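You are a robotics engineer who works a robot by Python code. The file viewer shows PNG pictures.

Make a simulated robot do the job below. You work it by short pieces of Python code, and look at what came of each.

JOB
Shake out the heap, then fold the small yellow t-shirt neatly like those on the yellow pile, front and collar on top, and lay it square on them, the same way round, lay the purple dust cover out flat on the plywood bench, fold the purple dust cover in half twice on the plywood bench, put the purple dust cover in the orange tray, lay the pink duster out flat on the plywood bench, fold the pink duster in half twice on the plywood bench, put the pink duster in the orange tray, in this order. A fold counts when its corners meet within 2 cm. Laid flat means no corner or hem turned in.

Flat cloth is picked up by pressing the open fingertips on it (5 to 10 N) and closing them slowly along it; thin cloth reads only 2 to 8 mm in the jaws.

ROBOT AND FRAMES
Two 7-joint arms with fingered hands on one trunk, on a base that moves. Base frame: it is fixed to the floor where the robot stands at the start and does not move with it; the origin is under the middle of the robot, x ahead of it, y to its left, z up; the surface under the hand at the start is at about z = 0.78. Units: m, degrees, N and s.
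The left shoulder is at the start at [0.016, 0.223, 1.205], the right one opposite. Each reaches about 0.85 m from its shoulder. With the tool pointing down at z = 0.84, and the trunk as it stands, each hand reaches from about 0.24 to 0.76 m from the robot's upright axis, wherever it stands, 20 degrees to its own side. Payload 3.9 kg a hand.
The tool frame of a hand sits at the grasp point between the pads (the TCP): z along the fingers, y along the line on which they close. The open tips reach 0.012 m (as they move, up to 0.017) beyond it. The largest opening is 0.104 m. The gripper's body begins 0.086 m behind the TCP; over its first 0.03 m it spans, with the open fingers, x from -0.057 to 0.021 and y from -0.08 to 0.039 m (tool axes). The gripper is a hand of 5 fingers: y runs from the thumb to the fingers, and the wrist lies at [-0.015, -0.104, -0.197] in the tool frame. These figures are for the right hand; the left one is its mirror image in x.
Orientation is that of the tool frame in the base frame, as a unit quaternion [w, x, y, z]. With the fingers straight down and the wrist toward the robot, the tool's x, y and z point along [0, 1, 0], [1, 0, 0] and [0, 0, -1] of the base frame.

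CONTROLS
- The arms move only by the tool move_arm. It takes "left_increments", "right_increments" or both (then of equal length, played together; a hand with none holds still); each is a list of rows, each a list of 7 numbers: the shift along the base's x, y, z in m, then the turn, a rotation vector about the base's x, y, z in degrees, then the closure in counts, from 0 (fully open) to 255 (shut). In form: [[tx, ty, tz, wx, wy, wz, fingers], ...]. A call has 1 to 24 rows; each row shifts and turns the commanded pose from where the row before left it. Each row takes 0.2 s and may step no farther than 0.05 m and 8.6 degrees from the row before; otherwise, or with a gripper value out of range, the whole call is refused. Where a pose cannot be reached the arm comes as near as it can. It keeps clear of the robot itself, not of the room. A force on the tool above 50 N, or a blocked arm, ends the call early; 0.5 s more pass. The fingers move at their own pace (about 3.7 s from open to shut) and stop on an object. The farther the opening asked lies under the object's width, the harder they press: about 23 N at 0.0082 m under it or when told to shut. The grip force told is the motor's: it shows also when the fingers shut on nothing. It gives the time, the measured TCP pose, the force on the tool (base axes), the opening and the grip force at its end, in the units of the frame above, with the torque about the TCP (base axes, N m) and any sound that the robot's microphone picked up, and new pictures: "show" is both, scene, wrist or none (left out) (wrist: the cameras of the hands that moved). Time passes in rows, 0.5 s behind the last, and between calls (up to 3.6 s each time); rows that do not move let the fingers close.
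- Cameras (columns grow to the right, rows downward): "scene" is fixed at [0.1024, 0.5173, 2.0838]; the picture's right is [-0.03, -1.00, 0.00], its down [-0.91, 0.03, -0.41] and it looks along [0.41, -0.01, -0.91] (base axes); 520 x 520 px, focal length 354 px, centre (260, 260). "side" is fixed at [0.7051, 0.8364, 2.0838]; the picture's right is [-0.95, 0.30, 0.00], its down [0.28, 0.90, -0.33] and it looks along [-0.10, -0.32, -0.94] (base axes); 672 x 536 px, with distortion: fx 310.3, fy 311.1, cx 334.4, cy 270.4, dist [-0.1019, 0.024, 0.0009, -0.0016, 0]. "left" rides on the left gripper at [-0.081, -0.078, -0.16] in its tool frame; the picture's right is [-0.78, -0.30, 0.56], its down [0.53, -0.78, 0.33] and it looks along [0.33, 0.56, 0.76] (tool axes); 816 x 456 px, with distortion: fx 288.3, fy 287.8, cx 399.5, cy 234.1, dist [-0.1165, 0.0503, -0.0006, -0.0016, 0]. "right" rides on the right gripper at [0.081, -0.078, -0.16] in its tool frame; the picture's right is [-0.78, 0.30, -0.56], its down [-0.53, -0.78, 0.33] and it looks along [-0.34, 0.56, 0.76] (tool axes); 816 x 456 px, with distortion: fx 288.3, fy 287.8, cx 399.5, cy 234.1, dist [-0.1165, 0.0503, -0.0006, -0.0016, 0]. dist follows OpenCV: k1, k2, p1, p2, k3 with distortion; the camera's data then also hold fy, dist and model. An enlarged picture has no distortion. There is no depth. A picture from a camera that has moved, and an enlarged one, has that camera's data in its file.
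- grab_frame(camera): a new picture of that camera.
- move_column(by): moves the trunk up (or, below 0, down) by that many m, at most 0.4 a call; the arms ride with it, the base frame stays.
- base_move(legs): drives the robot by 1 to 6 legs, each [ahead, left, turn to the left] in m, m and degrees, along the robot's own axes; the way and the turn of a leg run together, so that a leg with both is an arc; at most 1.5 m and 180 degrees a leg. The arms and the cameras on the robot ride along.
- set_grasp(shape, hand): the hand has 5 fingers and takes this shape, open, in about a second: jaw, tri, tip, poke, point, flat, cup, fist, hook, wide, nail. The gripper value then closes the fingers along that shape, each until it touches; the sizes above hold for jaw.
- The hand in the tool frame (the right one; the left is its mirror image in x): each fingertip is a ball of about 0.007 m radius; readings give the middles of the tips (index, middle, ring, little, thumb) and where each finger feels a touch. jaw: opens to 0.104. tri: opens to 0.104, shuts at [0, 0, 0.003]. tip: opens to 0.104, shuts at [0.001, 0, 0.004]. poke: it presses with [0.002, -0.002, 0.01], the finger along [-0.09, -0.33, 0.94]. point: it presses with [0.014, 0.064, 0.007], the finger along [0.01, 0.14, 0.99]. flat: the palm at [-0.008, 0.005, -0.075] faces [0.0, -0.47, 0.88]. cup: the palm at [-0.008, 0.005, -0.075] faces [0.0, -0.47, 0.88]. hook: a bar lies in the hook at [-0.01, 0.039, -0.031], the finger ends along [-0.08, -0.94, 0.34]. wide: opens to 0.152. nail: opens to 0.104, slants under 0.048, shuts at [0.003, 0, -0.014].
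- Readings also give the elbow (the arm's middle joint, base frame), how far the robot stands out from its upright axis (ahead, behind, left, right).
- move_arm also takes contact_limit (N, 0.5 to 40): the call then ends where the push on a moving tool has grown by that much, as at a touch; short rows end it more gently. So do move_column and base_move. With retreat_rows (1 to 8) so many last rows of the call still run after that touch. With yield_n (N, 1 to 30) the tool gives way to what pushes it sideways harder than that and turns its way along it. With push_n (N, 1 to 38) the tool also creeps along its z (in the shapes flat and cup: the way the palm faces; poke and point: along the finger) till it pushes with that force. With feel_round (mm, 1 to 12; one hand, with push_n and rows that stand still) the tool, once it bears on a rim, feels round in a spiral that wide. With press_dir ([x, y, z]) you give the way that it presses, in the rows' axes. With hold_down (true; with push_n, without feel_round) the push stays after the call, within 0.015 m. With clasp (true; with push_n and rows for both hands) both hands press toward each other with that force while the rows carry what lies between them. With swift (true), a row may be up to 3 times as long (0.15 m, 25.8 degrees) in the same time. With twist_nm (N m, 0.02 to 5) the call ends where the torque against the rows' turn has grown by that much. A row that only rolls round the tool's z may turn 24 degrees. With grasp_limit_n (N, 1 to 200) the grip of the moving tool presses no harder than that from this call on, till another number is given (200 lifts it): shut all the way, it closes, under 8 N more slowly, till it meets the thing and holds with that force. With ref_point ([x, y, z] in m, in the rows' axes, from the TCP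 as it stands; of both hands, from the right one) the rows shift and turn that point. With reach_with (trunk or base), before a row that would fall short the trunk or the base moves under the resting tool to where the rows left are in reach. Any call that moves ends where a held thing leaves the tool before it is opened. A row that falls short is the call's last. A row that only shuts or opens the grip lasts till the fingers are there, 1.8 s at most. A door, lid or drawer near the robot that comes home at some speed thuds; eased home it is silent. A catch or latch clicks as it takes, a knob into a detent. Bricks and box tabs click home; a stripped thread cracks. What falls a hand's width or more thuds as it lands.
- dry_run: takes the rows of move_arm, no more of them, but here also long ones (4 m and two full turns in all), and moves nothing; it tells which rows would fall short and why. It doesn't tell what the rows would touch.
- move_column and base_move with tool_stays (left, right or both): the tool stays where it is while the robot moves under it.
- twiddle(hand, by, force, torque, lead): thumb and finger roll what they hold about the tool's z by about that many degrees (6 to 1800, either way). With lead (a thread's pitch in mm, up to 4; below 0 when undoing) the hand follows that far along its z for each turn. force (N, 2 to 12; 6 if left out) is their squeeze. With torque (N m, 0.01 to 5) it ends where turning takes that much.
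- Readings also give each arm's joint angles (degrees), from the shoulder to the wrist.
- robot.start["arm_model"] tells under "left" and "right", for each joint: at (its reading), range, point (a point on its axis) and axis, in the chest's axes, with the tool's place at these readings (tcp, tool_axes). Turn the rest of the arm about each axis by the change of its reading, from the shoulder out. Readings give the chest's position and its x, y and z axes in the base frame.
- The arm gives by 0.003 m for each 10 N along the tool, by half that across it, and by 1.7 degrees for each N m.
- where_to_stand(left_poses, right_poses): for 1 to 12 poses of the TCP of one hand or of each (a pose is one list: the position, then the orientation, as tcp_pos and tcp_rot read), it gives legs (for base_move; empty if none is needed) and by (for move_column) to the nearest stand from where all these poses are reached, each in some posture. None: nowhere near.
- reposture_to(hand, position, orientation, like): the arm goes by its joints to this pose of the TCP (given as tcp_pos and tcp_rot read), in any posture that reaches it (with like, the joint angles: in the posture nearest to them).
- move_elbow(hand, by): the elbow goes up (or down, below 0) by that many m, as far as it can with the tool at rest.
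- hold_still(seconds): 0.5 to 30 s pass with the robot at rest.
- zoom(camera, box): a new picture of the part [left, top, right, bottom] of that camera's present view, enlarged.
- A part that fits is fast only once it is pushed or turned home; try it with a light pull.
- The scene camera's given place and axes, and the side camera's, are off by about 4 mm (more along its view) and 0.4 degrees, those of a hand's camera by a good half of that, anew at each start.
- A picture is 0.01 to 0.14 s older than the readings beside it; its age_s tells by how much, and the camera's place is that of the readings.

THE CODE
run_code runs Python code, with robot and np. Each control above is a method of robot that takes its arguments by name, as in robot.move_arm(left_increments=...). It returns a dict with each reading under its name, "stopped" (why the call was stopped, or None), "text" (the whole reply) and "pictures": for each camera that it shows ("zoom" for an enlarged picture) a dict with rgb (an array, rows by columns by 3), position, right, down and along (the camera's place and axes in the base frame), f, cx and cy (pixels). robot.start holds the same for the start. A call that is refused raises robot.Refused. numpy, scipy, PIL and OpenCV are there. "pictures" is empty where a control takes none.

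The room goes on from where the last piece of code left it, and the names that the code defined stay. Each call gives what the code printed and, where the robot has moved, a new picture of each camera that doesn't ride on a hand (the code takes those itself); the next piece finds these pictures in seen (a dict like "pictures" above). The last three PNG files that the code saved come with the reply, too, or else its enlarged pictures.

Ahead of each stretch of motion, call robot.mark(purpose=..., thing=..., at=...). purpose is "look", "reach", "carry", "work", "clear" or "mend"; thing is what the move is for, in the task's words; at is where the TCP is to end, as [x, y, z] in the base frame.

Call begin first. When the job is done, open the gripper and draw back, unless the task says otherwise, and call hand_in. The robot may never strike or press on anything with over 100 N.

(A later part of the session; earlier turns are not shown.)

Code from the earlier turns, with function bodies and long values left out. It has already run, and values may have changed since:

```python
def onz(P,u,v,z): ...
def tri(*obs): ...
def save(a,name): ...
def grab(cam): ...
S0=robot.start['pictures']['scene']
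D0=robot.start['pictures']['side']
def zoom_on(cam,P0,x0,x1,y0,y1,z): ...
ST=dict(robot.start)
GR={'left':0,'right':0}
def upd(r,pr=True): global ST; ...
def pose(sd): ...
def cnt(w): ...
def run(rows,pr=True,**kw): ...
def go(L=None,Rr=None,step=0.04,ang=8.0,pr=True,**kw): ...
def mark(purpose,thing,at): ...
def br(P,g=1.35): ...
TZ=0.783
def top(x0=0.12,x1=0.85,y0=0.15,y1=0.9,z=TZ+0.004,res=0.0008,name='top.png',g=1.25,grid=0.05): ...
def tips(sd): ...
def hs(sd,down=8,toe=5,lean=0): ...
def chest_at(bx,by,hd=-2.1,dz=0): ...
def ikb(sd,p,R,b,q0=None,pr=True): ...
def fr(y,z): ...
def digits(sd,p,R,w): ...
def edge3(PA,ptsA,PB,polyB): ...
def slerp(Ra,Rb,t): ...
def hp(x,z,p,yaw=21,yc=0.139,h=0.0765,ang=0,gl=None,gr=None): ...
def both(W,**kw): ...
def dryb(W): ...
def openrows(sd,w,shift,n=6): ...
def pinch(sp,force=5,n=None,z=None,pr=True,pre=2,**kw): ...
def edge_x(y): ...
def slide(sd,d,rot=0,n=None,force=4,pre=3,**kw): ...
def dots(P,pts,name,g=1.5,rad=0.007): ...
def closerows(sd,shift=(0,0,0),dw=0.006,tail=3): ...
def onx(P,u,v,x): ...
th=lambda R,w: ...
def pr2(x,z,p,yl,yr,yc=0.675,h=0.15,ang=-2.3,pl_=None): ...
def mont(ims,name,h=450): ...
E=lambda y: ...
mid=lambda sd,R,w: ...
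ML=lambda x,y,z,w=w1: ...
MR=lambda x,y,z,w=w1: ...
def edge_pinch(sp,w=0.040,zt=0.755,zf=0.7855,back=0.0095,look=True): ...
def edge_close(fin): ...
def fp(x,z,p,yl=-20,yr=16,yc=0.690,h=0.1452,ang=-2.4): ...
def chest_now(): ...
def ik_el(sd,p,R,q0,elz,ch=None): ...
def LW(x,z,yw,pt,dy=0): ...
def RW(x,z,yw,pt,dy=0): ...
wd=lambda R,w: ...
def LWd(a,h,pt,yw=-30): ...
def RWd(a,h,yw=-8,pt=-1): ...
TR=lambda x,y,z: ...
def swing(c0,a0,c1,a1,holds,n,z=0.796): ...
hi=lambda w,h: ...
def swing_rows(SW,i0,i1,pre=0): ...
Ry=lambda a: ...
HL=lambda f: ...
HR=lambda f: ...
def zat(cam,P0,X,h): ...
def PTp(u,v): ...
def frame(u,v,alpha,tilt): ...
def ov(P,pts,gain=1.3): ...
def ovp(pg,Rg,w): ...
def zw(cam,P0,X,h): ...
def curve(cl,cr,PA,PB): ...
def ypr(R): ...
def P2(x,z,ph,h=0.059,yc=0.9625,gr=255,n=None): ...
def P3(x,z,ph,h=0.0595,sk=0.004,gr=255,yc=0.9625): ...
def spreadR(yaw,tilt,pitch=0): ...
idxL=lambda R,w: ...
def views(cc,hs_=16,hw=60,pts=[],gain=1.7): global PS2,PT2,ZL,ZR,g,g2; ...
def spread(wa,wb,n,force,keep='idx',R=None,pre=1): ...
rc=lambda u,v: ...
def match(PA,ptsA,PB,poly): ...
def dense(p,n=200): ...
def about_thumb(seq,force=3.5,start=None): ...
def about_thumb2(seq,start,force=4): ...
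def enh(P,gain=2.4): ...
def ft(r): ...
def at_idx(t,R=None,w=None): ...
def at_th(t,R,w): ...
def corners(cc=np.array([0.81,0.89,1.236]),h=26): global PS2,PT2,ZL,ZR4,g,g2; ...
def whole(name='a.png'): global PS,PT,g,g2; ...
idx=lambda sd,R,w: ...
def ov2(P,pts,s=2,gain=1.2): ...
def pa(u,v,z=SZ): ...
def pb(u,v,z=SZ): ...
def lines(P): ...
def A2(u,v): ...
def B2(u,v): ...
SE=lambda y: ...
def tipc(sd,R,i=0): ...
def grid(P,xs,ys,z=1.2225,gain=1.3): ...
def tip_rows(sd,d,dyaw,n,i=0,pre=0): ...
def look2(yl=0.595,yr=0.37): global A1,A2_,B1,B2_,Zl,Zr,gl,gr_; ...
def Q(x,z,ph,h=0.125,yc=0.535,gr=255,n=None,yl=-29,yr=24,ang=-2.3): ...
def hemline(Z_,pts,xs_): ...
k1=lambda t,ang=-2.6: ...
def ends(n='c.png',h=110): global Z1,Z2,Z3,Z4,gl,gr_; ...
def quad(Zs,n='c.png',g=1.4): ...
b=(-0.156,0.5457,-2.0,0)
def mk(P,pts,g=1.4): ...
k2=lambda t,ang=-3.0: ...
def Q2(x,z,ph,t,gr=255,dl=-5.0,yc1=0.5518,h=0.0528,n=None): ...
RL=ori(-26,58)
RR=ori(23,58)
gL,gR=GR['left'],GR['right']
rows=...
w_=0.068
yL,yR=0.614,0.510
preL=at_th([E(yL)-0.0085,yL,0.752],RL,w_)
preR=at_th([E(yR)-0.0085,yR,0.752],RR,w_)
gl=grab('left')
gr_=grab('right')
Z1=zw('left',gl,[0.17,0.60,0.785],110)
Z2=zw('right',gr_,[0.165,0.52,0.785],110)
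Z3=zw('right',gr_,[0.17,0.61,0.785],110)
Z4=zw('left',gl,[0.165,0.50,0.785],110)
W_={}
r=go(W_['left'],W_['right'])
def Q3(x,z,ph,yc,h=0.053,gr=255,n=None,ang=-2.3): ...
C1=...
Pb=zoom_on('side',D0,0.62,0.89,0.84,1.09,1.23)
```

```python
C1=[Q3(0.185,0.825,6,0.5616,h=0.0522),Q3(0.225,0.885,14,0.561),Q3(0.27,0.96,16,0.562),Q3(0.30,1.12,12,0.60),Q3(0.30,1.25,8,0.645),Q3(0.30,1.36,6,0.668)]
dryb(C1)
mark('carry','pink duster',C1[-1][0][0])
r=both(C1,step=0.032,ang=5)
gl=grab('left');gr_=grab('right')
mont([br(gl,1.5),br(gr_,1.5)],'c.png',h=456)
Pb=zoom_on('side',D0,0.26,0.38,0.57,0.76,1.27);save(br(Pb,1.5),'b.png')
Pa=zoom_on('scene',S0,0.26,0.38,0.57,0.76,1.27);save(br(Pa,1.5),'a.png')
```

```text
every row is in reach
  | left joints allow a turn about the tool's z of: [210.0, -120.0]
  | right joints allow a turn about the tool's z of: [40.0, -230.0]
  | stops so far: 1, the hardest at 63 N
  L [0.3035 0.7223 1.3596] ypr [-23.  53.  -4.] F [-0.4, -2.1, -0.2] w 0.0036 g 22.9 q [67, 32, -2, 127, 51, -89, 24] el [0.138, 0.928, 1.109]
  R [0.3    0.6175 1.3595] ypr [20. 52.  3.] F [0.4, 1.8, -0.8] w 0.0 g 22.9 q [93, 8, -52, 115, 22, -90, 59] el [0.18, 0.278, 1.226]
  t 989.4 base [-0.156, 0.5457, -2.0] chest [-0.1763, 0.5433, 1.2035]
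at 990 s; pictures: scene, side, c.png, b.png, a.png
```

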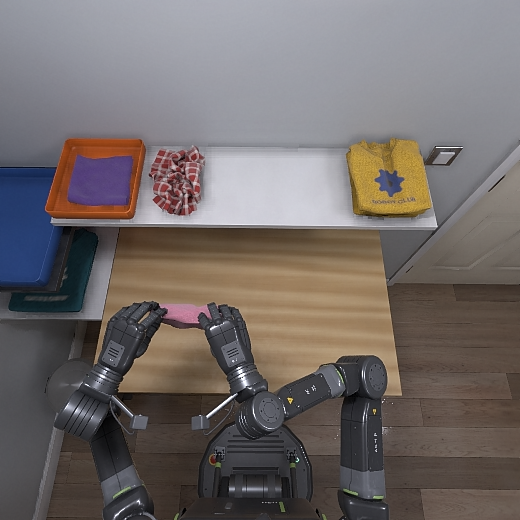

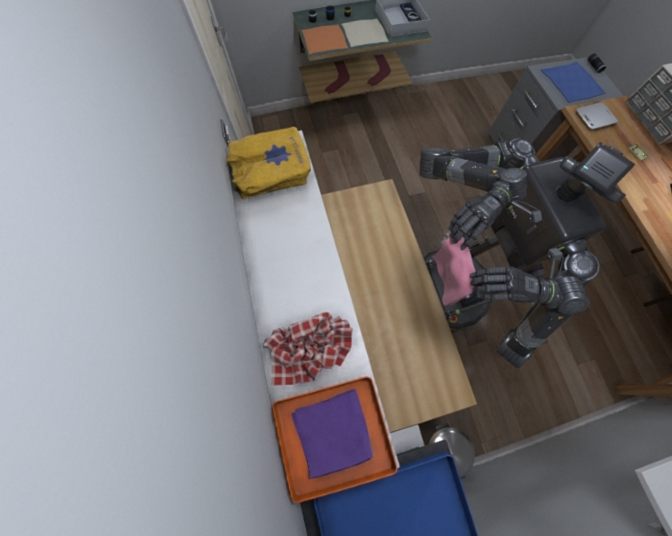

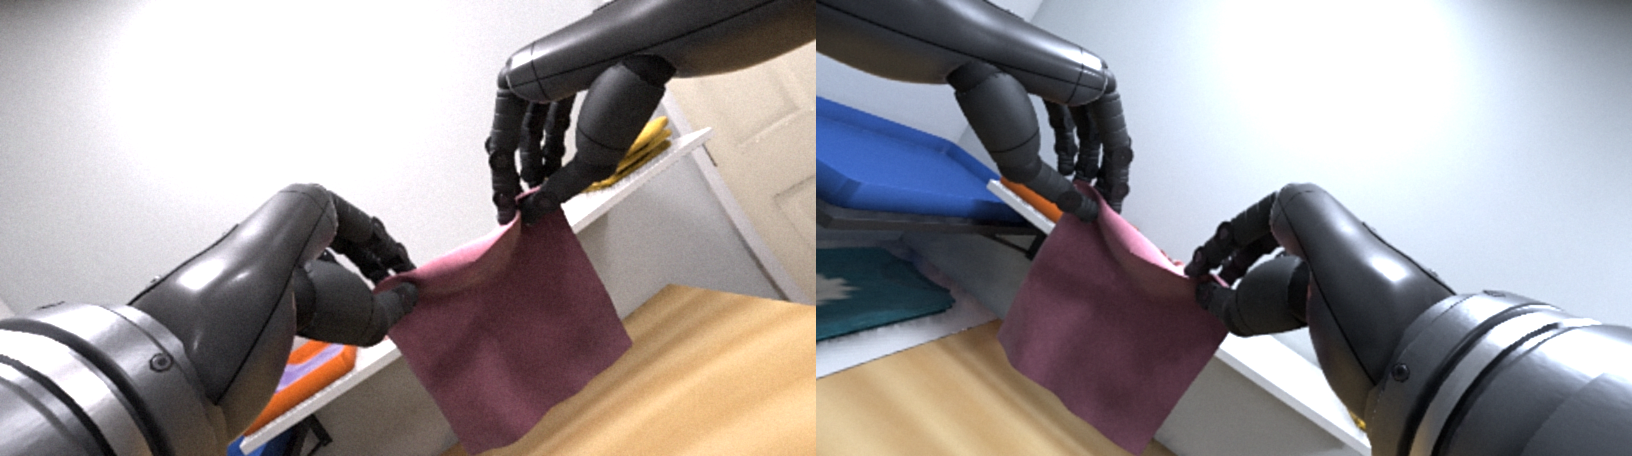

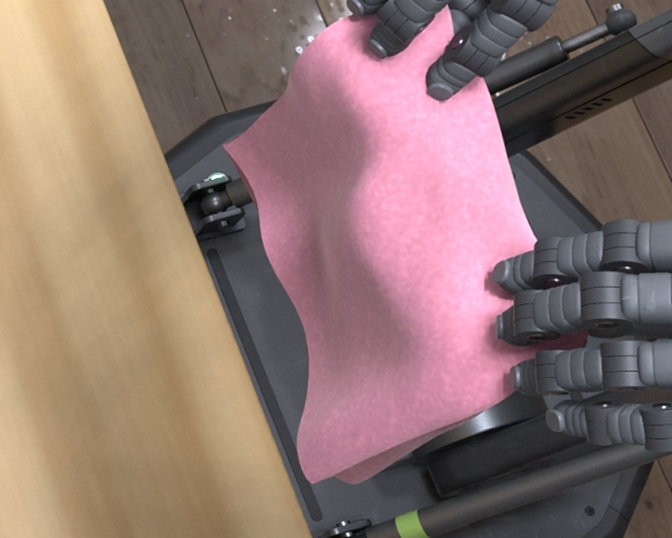

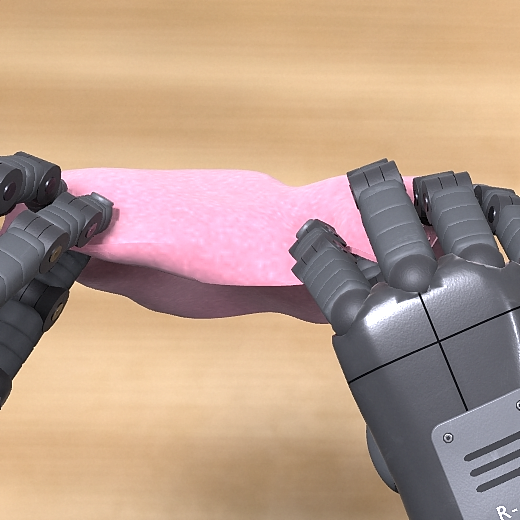

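```python
mark('carry','pink duster',[0.50,1.0,1.435])
r=upd(robot.base_move(legs=[[0.212,0.235,6.0]]))
r=upd(robot.move_column(by=0.075))
gl=grab('left');gr_=grab('right')
mont([br(gl,1.5),br(gr_,1.5)],'c.png',h=456)
c_=(pose('left')[0]+pose('right')[0])/2
Pb=zoom_on('side',D0,c_[0]-0.03,c_[0]+0.07,c_[1]-0.1,c_[1]+0.1,1.35);save(br(Pb,1.5),'b.png')
Pa=zoom_on('scene',S0,c_[0]-0.05,c_[0]+0.07,c_[1]-0.1,c_[1]+0.1,1.35);save(br(Pa,1.5),'a.png')
```

```text
| stops so far: 1, the hardest at 63 N
  L [0.486  1.0031 1.3609] ypr [-17.  53.  -4.] F [-0.8, -2.1, 0.5] w 0.0036 g 22.7 q [67, 32, -2, 127, 51, -89, 24] el [0.302, 1.193, 1.109]
  R [0.494  0.8986 1.3611] ypr [26. 52.  4.] F [0.3, 1.7, -0.8] w 0.0 g 23.3 q [93, 8, -52, 116, 22, -90, 59] el [0.413, 0.551, 1.226]
  t 992.3 base [0.052, 0.7783, 4.0] chest [0.0291, 0.7755, 1.2035]
  | stops so far: 1, the hardest at 63 N
  L [0.4885 1.0062 1.4324] ypr [-17.  53.  -4.] F [-0.6, -1.2, 0.1] w 0.0036 g 23.3 q [67, 42, -10, 126, 55, -79, 31] el [0.262, 1.236, 1.202]
  R [0.4967 0.9022 1.4331] ypr [26. 52.  4.] F [0.3, 1.3, -0.7] w 0.0 g 23.0 q [78, -5, -38, 115, 9, -94, 39] el [0.397, 0.622, 1.227]
  t 993.8 base [0.0521, 0.7784, 4.0] chest [0.025, 0.778, 1.2772]
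at 994 s; pictures: scene, side, c.png, b.png, a.png
```

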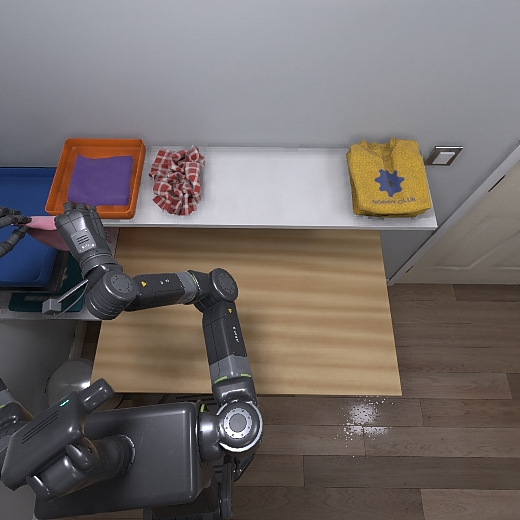

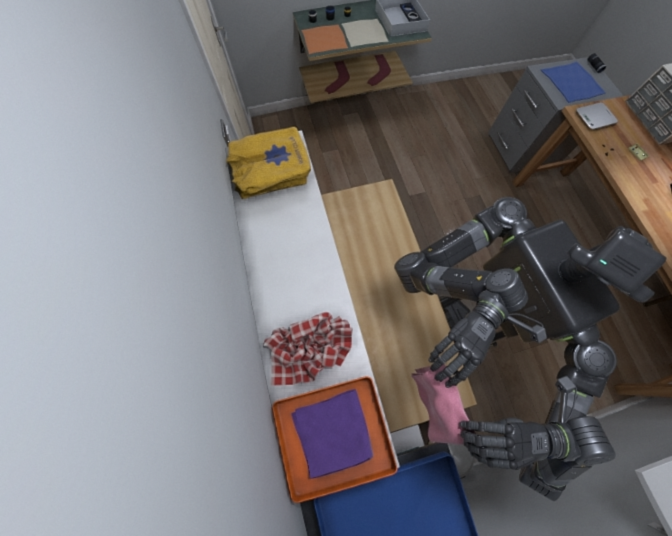

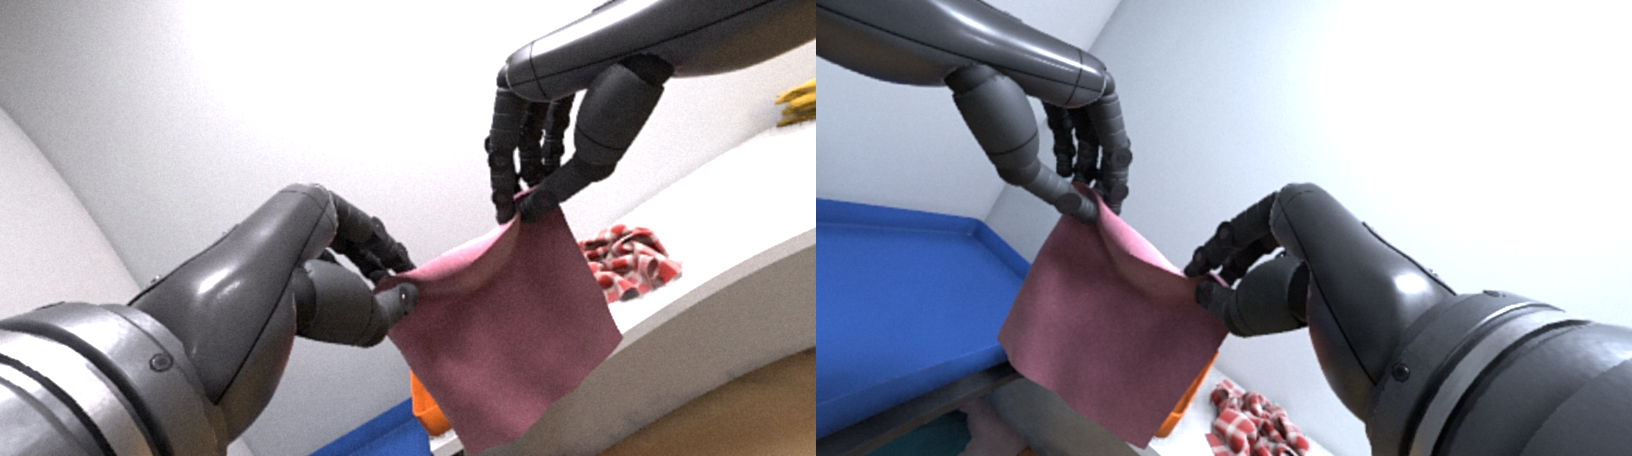

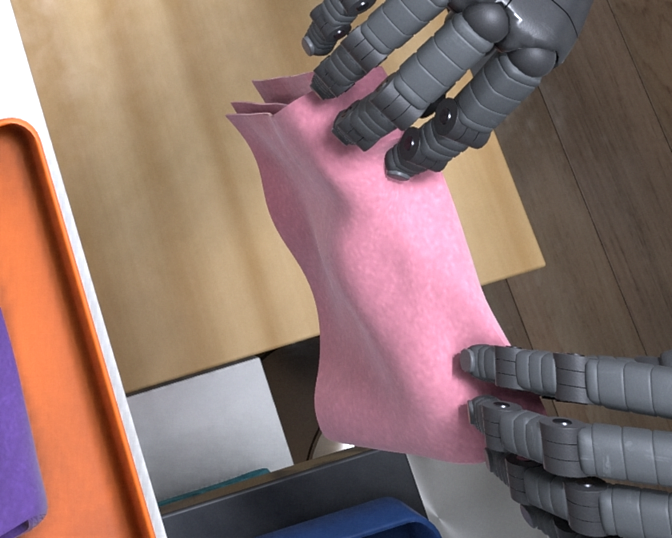

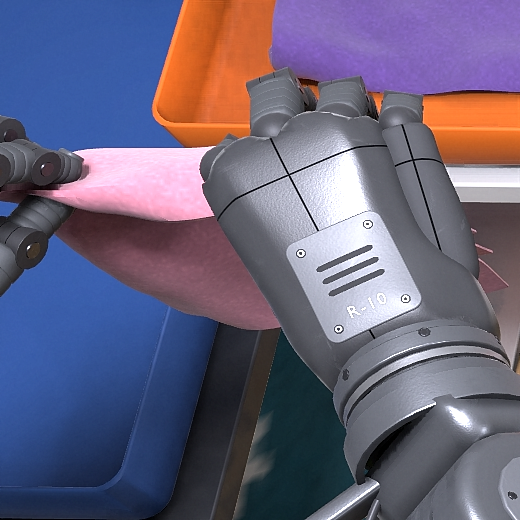

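```python
for a_,b_ in(((475,226),(227,116)),((490,252),(231,103)),((508,287),(252,82))): print(tri((Pa,*a_),(Pb,*b_)))
print('R bottom',tri((Pa,508,287),(Pb,252,82),(gl,623,338),(gr_,1147-816,447)))
print('L bottom',tri((gl,466,455),(gr_,998-816,340)),tri((gr_,998-816,340),(Pb,318,432)))
print(pose('left')[0],pose('right')[0])
Z1=zw('left',gl,[0.52,0.87,1.30],80);Z2=zw('right',gr_,[0.52,1.03,1.30],80)
mont([br(Z1,2),br(Z2,2)],'c.png',h=456)
```

```text
(array([0.5293, 0.8826, 1.3218]), [0.004, 0.004])
(array([0.5219, 0.8786, 1.3101]), [0.0035, 0.0035])
(array([0.5064, 0.8718, 1.3031]), [0.0045, 0.0045])
R bottom (array([0.5087, 0.8762, 1.2978]), [0.0065, 0.0057, 0.0064, 0.0035])
L bottom (array([0.5315, 1.0444, 1.266 ]), [0.0003, 0.0003]) (array([0.5288, 1.0428, 1.2689]), [0.0004, 0.0004])
[0.4885 1.0062 1.4324] [0.4967 0.9022 1.4331]
at 996 s; pictures: c.png
```

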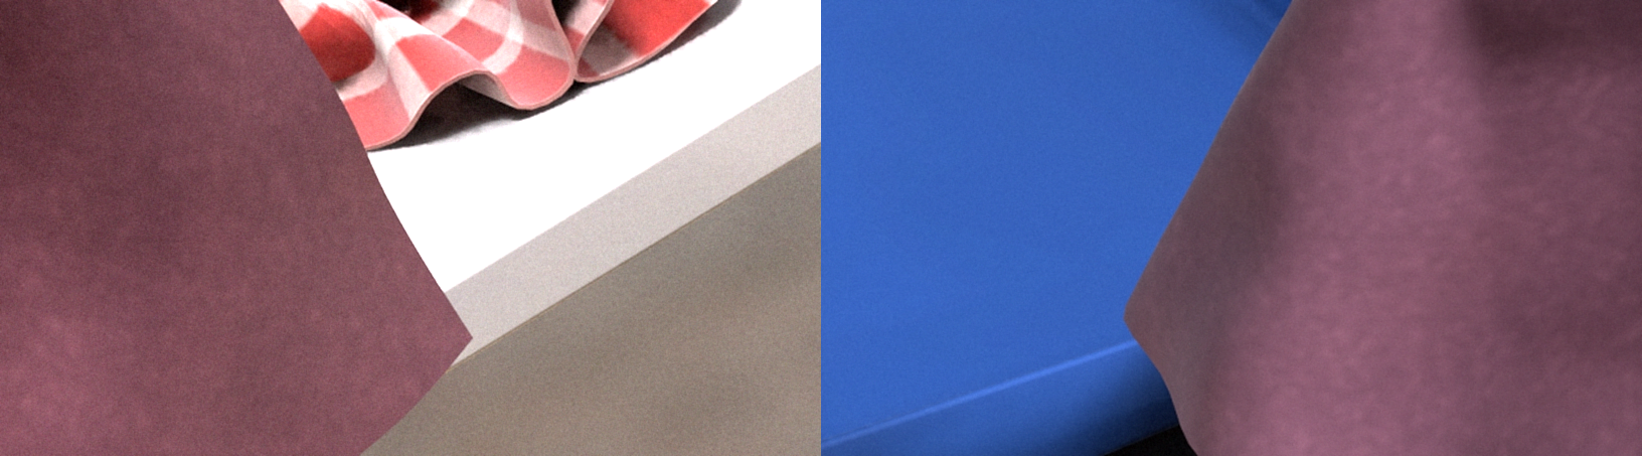

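```python
hh=0.0516
def T(x,z,ph,gr=255,n=None,h=None): return Q3(x,z,ph,0.962-(x-0.75)*0.04,h=h or hh,gr=gr,n=n)
T1=[T(0.60,1.437,5),T(0.72,1.432,4),T(0.79,1.41,4),T(0.813,1.386,4)]
T2=[T(0.812,1.372,4),T(0.795,1.361,4),T(0.775,1.348,6),T(0.75,1.33,12),T(0.722,1.302,23),T(0.701,1.274,36)]
dryb(T1+T2+[T(0.685,1.28,38),T(0.665,1.30,38),T(0.635,1.345,30)])
mark('carry','pink duster',T1[-1][0][0])
r=both(T1,step=0.025)
def trayviews():
    global gl,gr_,Pa,Pb
    gl=grab('left');gr_=grab('right')
    mont([br(gl,1.5),br(gr_,1.5)],'c.png',h=456)
    Pb=zoom_on('side',D0,0.64,0.88,0.85,1.08,1.25);save(br(Pb,1.3),'b.png')
    Pa=zoom_on('scene',S0,0.66,0.88,0.85,1.08,1.25);save(br(Pa,1.3),'a.png')
trayviews()
```

```text
every row is in reach
  | left joints allow a turn about the tool's z of: [10.0, -100.0]
  | right joints allow a turn about the tool's z of: [50.0, -10.0]
  | stops so far: 1, the hardest at 63 N
  L [0.8157 1.0098 1.3863] ypr [-24.  54.  -3.] F [-1.0, -2.5, 0.1] w 0.0036 g 23.0 q [84, 15, -19, 42, 71, -42, -35] el [0.359, 1.101, 1.265]
  R [0.8088 0.906  1.3869] ypr [21. 54.  3.] F [0.8, 2.3, -0.4] w 0.0 g 23.1 q [94, -2, -62, 44, 19, -32, 49] el [0.402, 0.608, 1.31]
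  t 1000.0 base [0.0521, 0.7785, 4.0] chest [0.0275, 0.7769, 1.2778]
at 1001 s; pictures: scene, side, c.png, b.png, a.png
```

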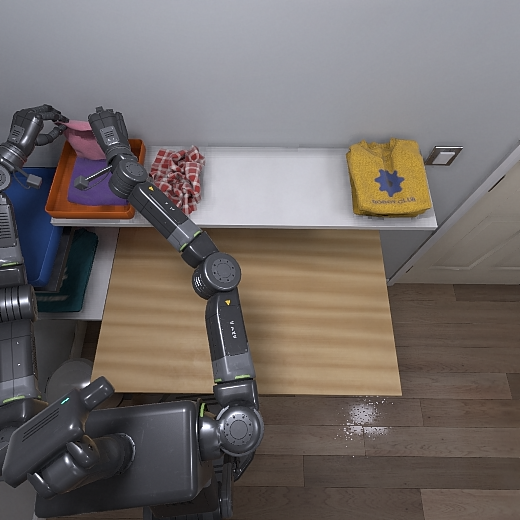

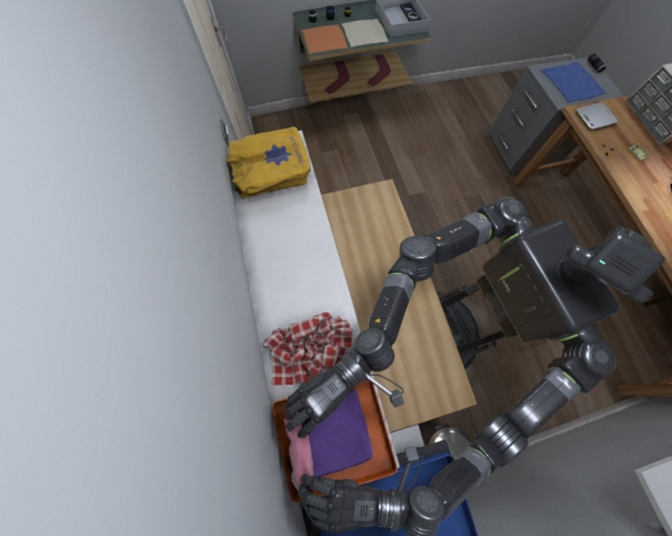

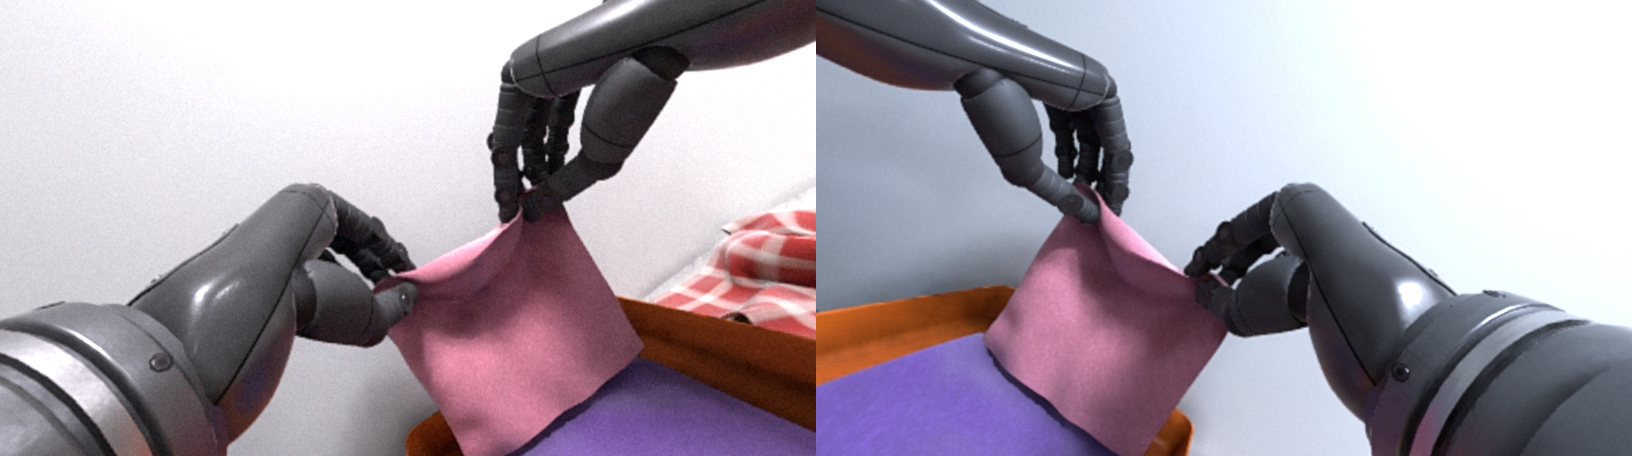

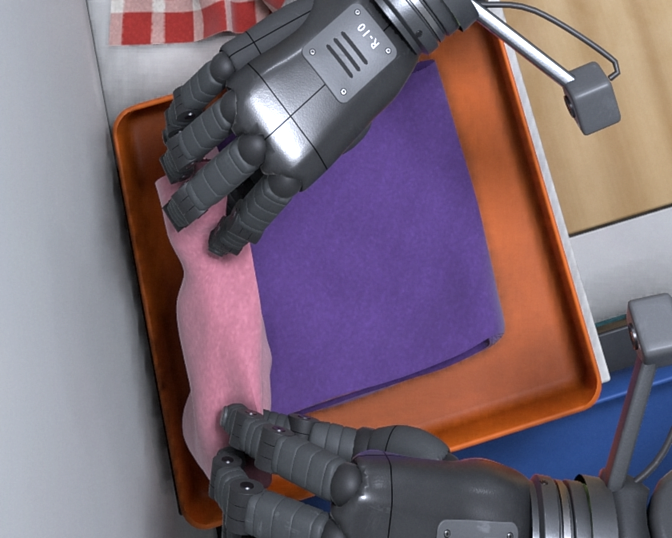

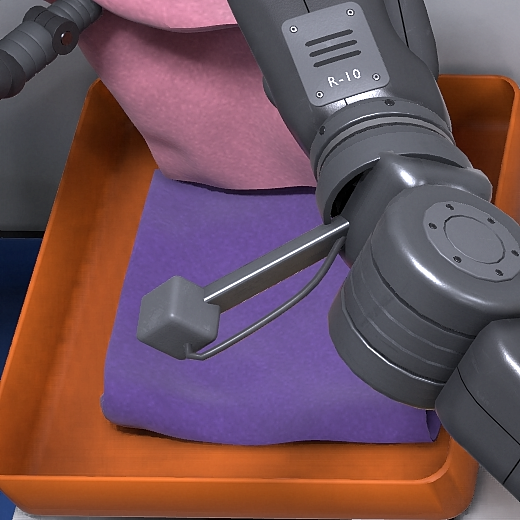

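```python
Z2=zw('right',gr_,[0.83,0.98,1.245],130);Z1=zw('left',gl,[0.83,0.93,1.245],130)
mont([br(Z1,1.5),br(Z2,1.5)],'c.png',h=453)
edge3(Pa,[(160,172),(175,180),(240,190),(310,187)],gr_,[(986-816,341),(996-816,358),(1020-816,380),(1050-816,402),(1062-816,417),(1100-816,438),(1130-816,455)])
edge3(Pa,[(240,190),(310,187)],gl,[(643,347),(606,381),(596,393),(555,419),(515,452)])
print(onx(gl,643,347,0.815),onx(gl,643,347,0.825))
```

```text
(160, 172) [0.83  1.035 1.245] [0.0014, 0.0014] [170. 341.]
(175, 180) [0.816 1.022 1.254] [0.0001, 0.0001] [173. 345.]
(240, 190) [0.809 0.987 1.253] [0.0, 0.0] [202. 378.]
(310, 187) [0.817 0.954 1.245] [0.0, 0.0] [238. 407.]
(240, 190) [0.827 0.999 1.232] [0.0, 0.0] [524. 444.]
(310, 187) [0.83  0.962 1.229] [0.0001, 0.0001] [560. 416.]
[0.815  0.8822 1.2433] [0.825  0.8752 1.2341]
at 1002 s; pictures: c.png
```

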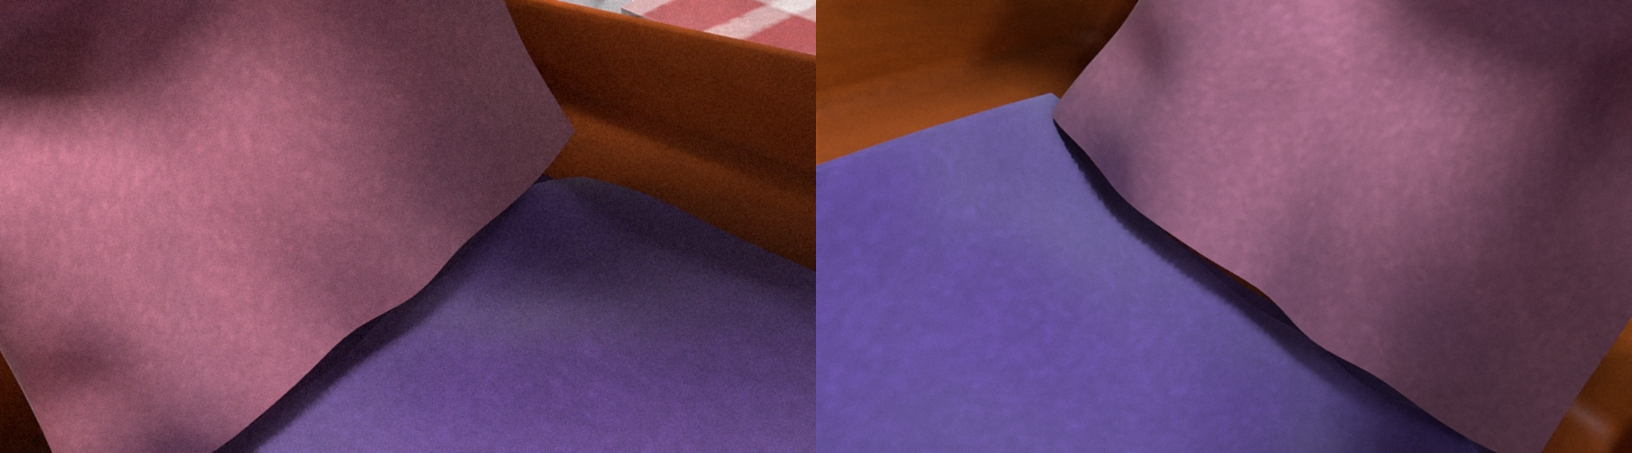

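```python
hh=0.0506
T2=[T(0.812,1.376,4),T(0.796,1.366,4),T(0.776,1.353,6),T(0.752,1.335,12)]
mark('carry','pink duster',T(0.701,1.274,36)[0][0])
r=both(T2,step=0.012,ang=4)
trayviews()
```

```text
| left joints allow a turn about the tool's z of: [50.0, -130.0]
  | right joints allow a turn about the tool's z of: [70.0, -30.0]
  | stops so far: 1, the hardest at 63 N
  L [0.7512 1.0126 1.3372] ypr [-20.  47.  -8.] F [-0.5, -0.2, 0.3] w 0.0036 g 23.0 q [72, 24, -21, 69, 61, -51, -11] el [0.33, 1.146, 1.199]
  R [0.7496 0.9111 1.3353] ypr [17. 47.  7.] F [0.1, 0.0, -1.0] w 0.0 g 22.7 q [89, 5, -65, 66, 20, -48, 58] el [0.408, 0.568, 1.283]
  t 1005.0 base [0.0521, 0.7785, 4.0] chest [0.0269, 0.7772, 1.277]
at 1005 s; pictures: scene, side, c.png, b.png, a.png
```

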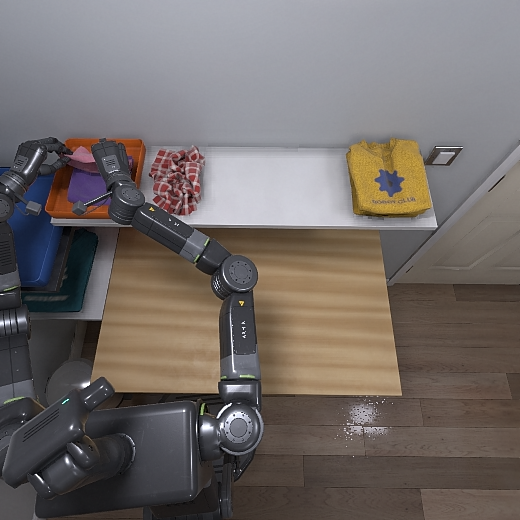

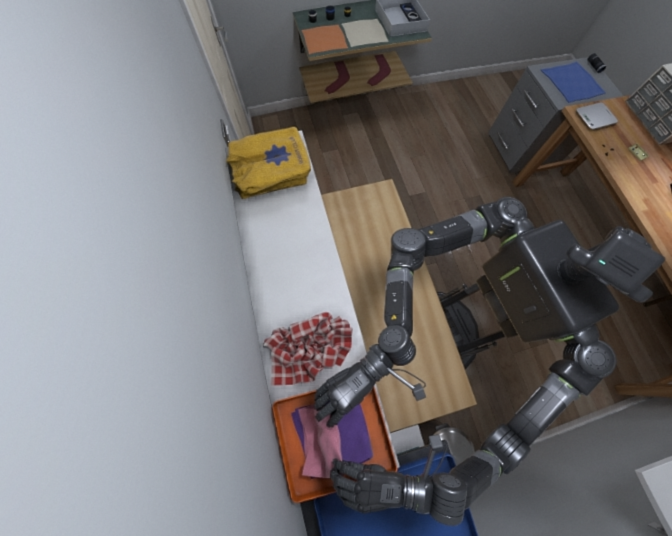

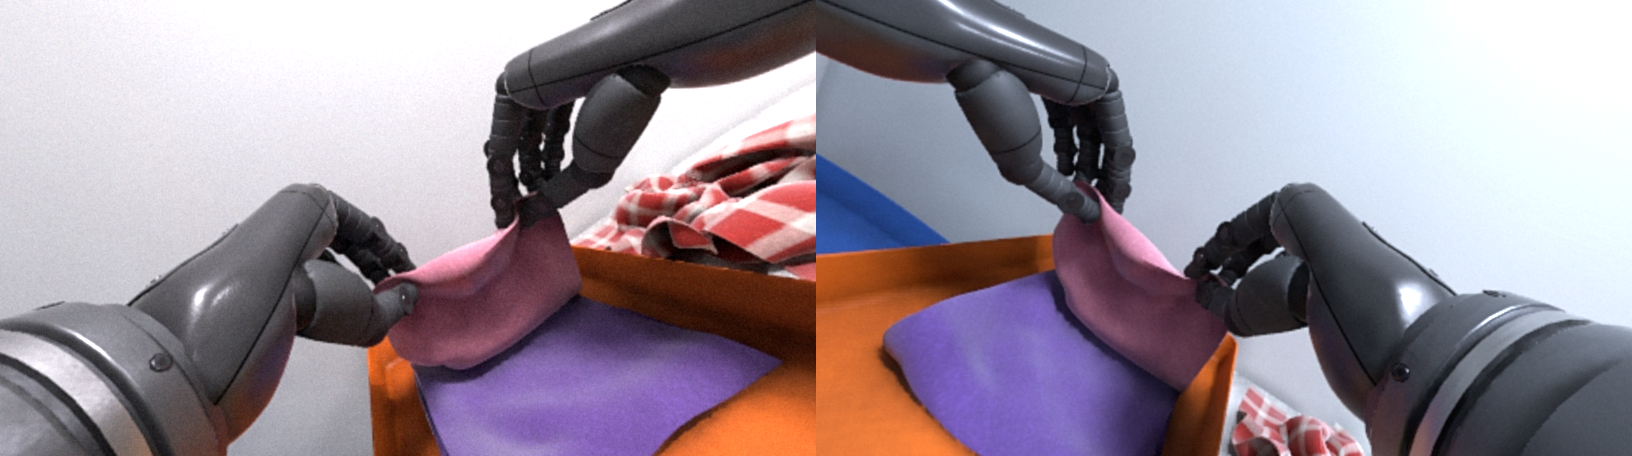

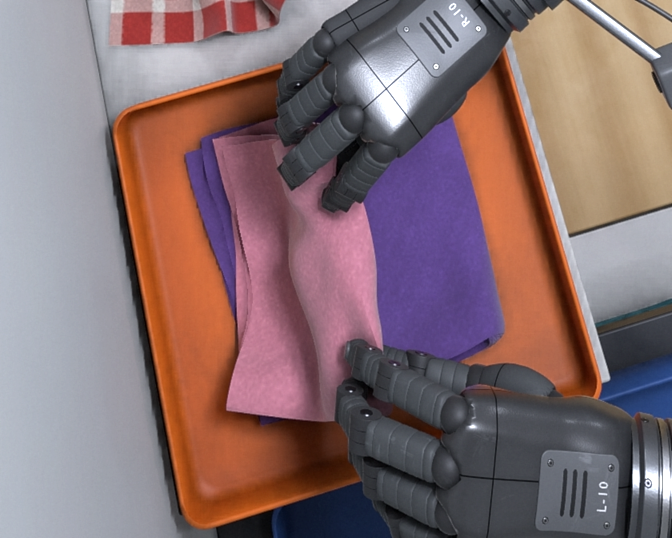

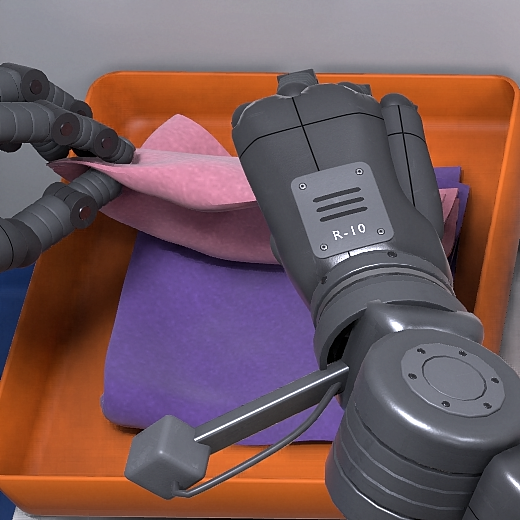

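```python
print('L',tri((Pa,180,114),(Pb,226,410)));print('R',tri((Pa,457,189),(Pb,213,139)))
print('purple',onz(Pb,185,153,1.228).round(3),onz(Pb,201,140,1.232).round(3),onz(Pb,259,424,1.232).round(3))
B1=zat('side',D0,[0.82,0.885,1.235],14);B2_=zat('side',D0,[0.835,1.03,1.235],18)
mont([br(B1,1.3),br(B2_,1.3)],'b.png',h=520)
A1=zat('scene',S0,[0.82,0.885,1.235],14);A2_=zat('scene',S0,[0.835,1.03,1.245],18)
mont([br(A1,1.3),br(A2_,1.3)],'a.png',h=520)
```

```text
L (array([0.8437, 1.0197, 1.2716]), [0.0038, 0.0038])
R (array([0.816 , 0.8791, 1.2403]), [0.0021, 0.0021])
purple [0.837 0.884 1.228] [0.824 0.88  1.232] [0.831 1.046 1.232]
at 1005 s; pictures: b.png, a.png
```

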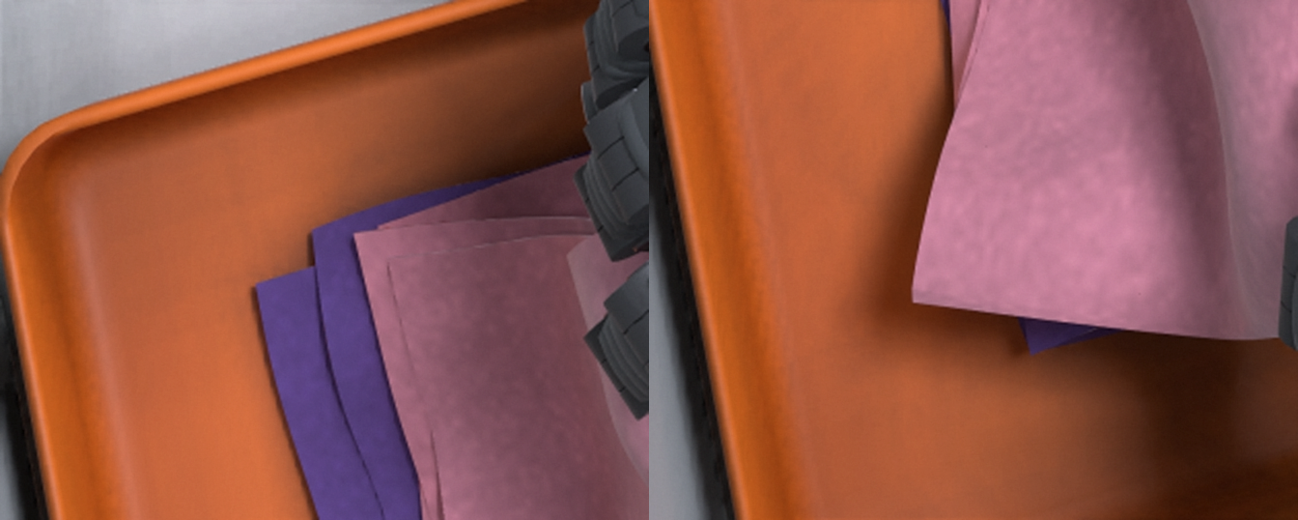

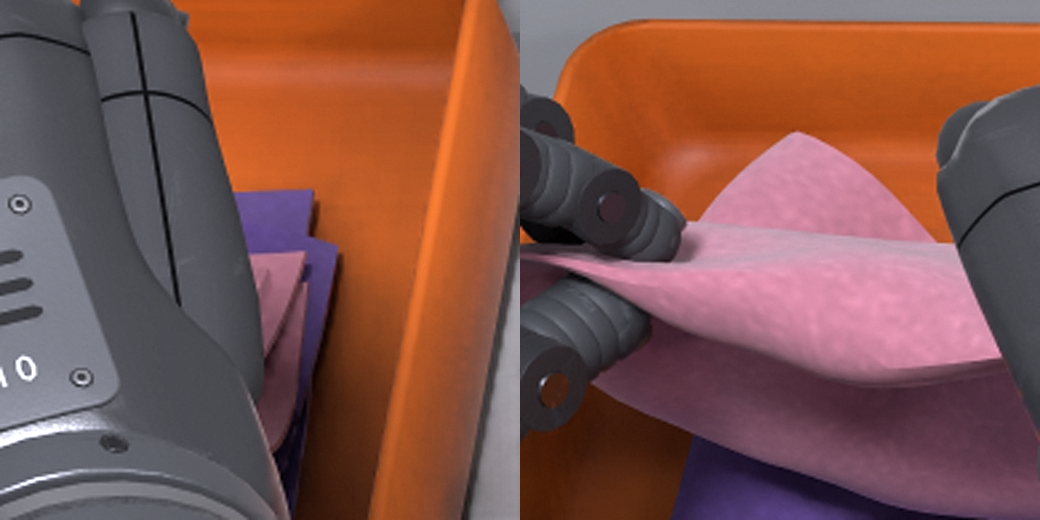

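```python
T3=[T(0.724,1.306,23),T(0.699,1.276,36)]
mark('carry','pink duster',T3[-1][0][0])
r=both(T3,step=0.012,ang=4);ft(r)
for sd in('left','right'): print(np.round(tips(sd),3).tolist())
trayviews()
```

```text
| left joints allow a turn about the tool's z of: [50.0, -120.0]
  | right joints allow a turn about the tool's z of: [70.0, -70.0]
  | stops so far: 1, the hardest at 63 N
  L [0.7006 1.0138 1.2757] ypr [-15.  24. -16.] F [-0.3, -0.5, 0.5] w 0.0034 g 22.9 q [72, 27, -25, 73, 61, -72, 5] el [0.323, 1.162, 1.206]
  R [0.6968 0.9133 1.2768] ypr [13. 24. 14.] F [0.4, -0.2, -0.5] w 0.0 g 22.9 q [90, 5, -63, 69, 41, -64, 54] el [0.408, 0.568, 1.285]
  t 1007.6 base [0.0521, 0.7785, 4.0] chest [0.0269, 0.7773, 1.2779]
[[0.708, 1.004, 1.278], [0.714, 1.019, 1.274], [0.715, 1.039, 1.27], [0.716, 1.055, 1.278], [0.696, 1.014, 1.273]]
[[0.697, 0.927, 1.277], [0.709, 0.906, 1.273], [0.706, 0.888, 1.269], [0.708, 0.871, 1.278], [0.694, 0.913, 1.272]]
at 1008 s; pictures: scene, side, c.png, b.png, a.png
```

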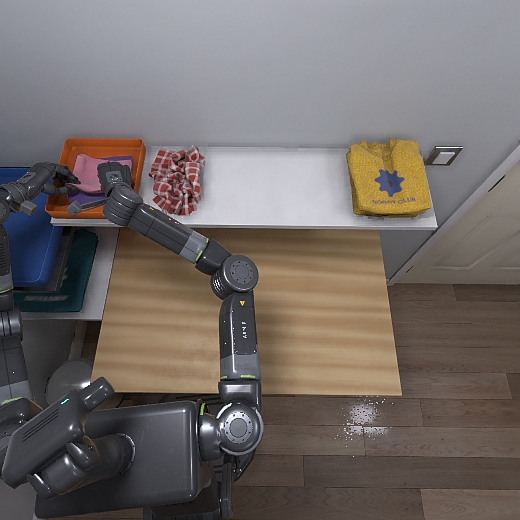

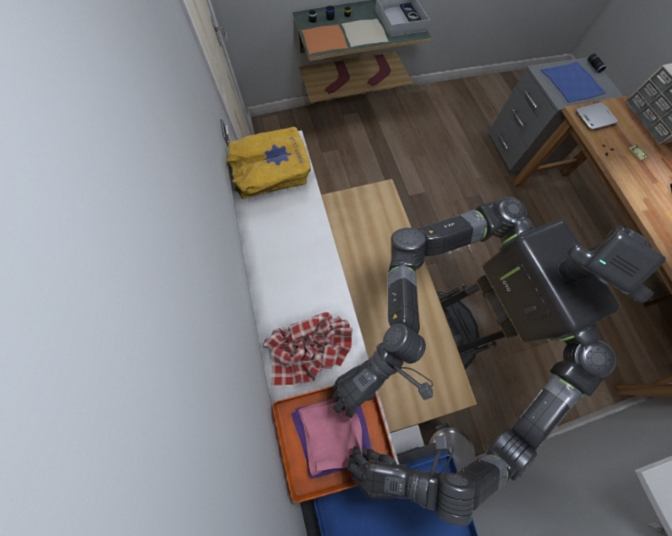

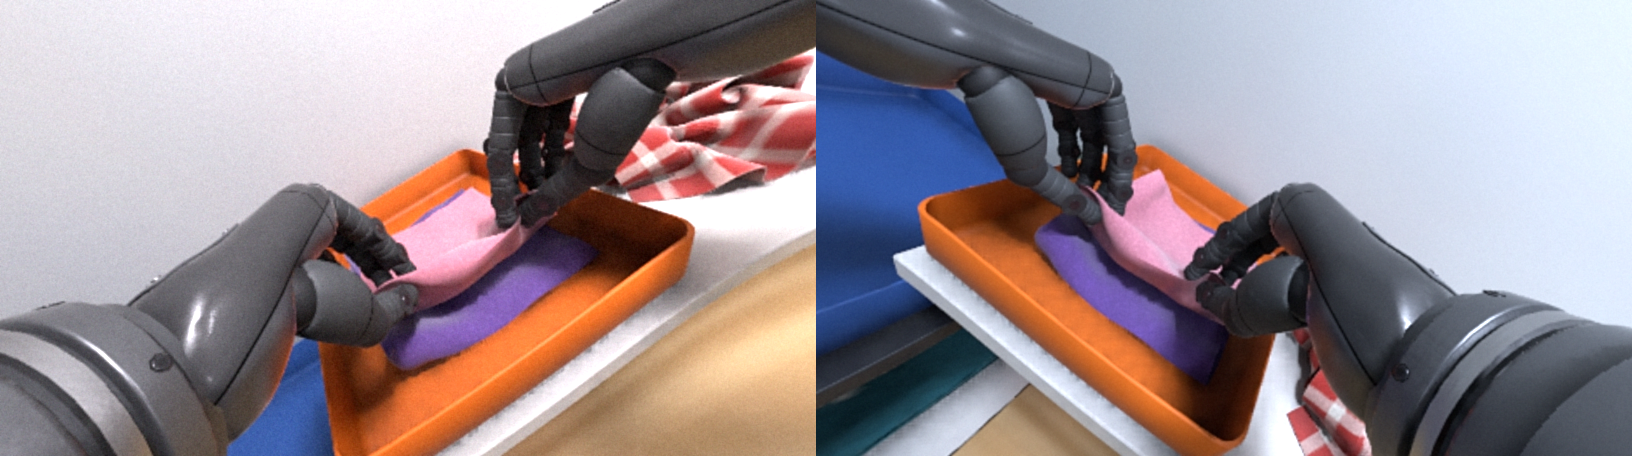

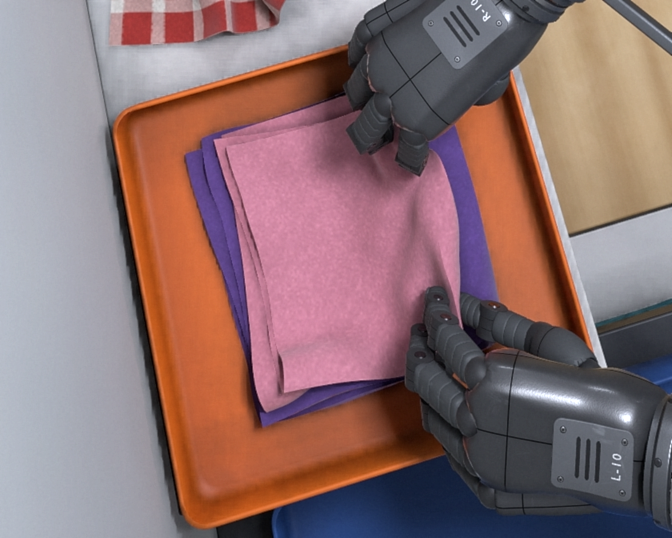

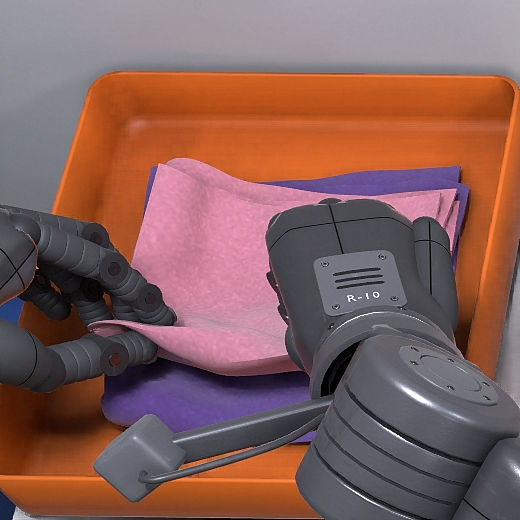

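```python
X=[0.82,1.03,1.24]
B2_=zat('side',D0,X,14);A2_=zat('scene',S0,X,14);Z2=zw('right',gr_,X,50);Z1=zw('left',gl,X,60)
mont([br(B2_,1.3),br(A2_,1.3)],'b.png',h=540)
mont([br(Z1,1.5),br(Z2,1.5)],'c.png',h=453)
```

```text
at 1008 s; pictures: b.png, c.png
```

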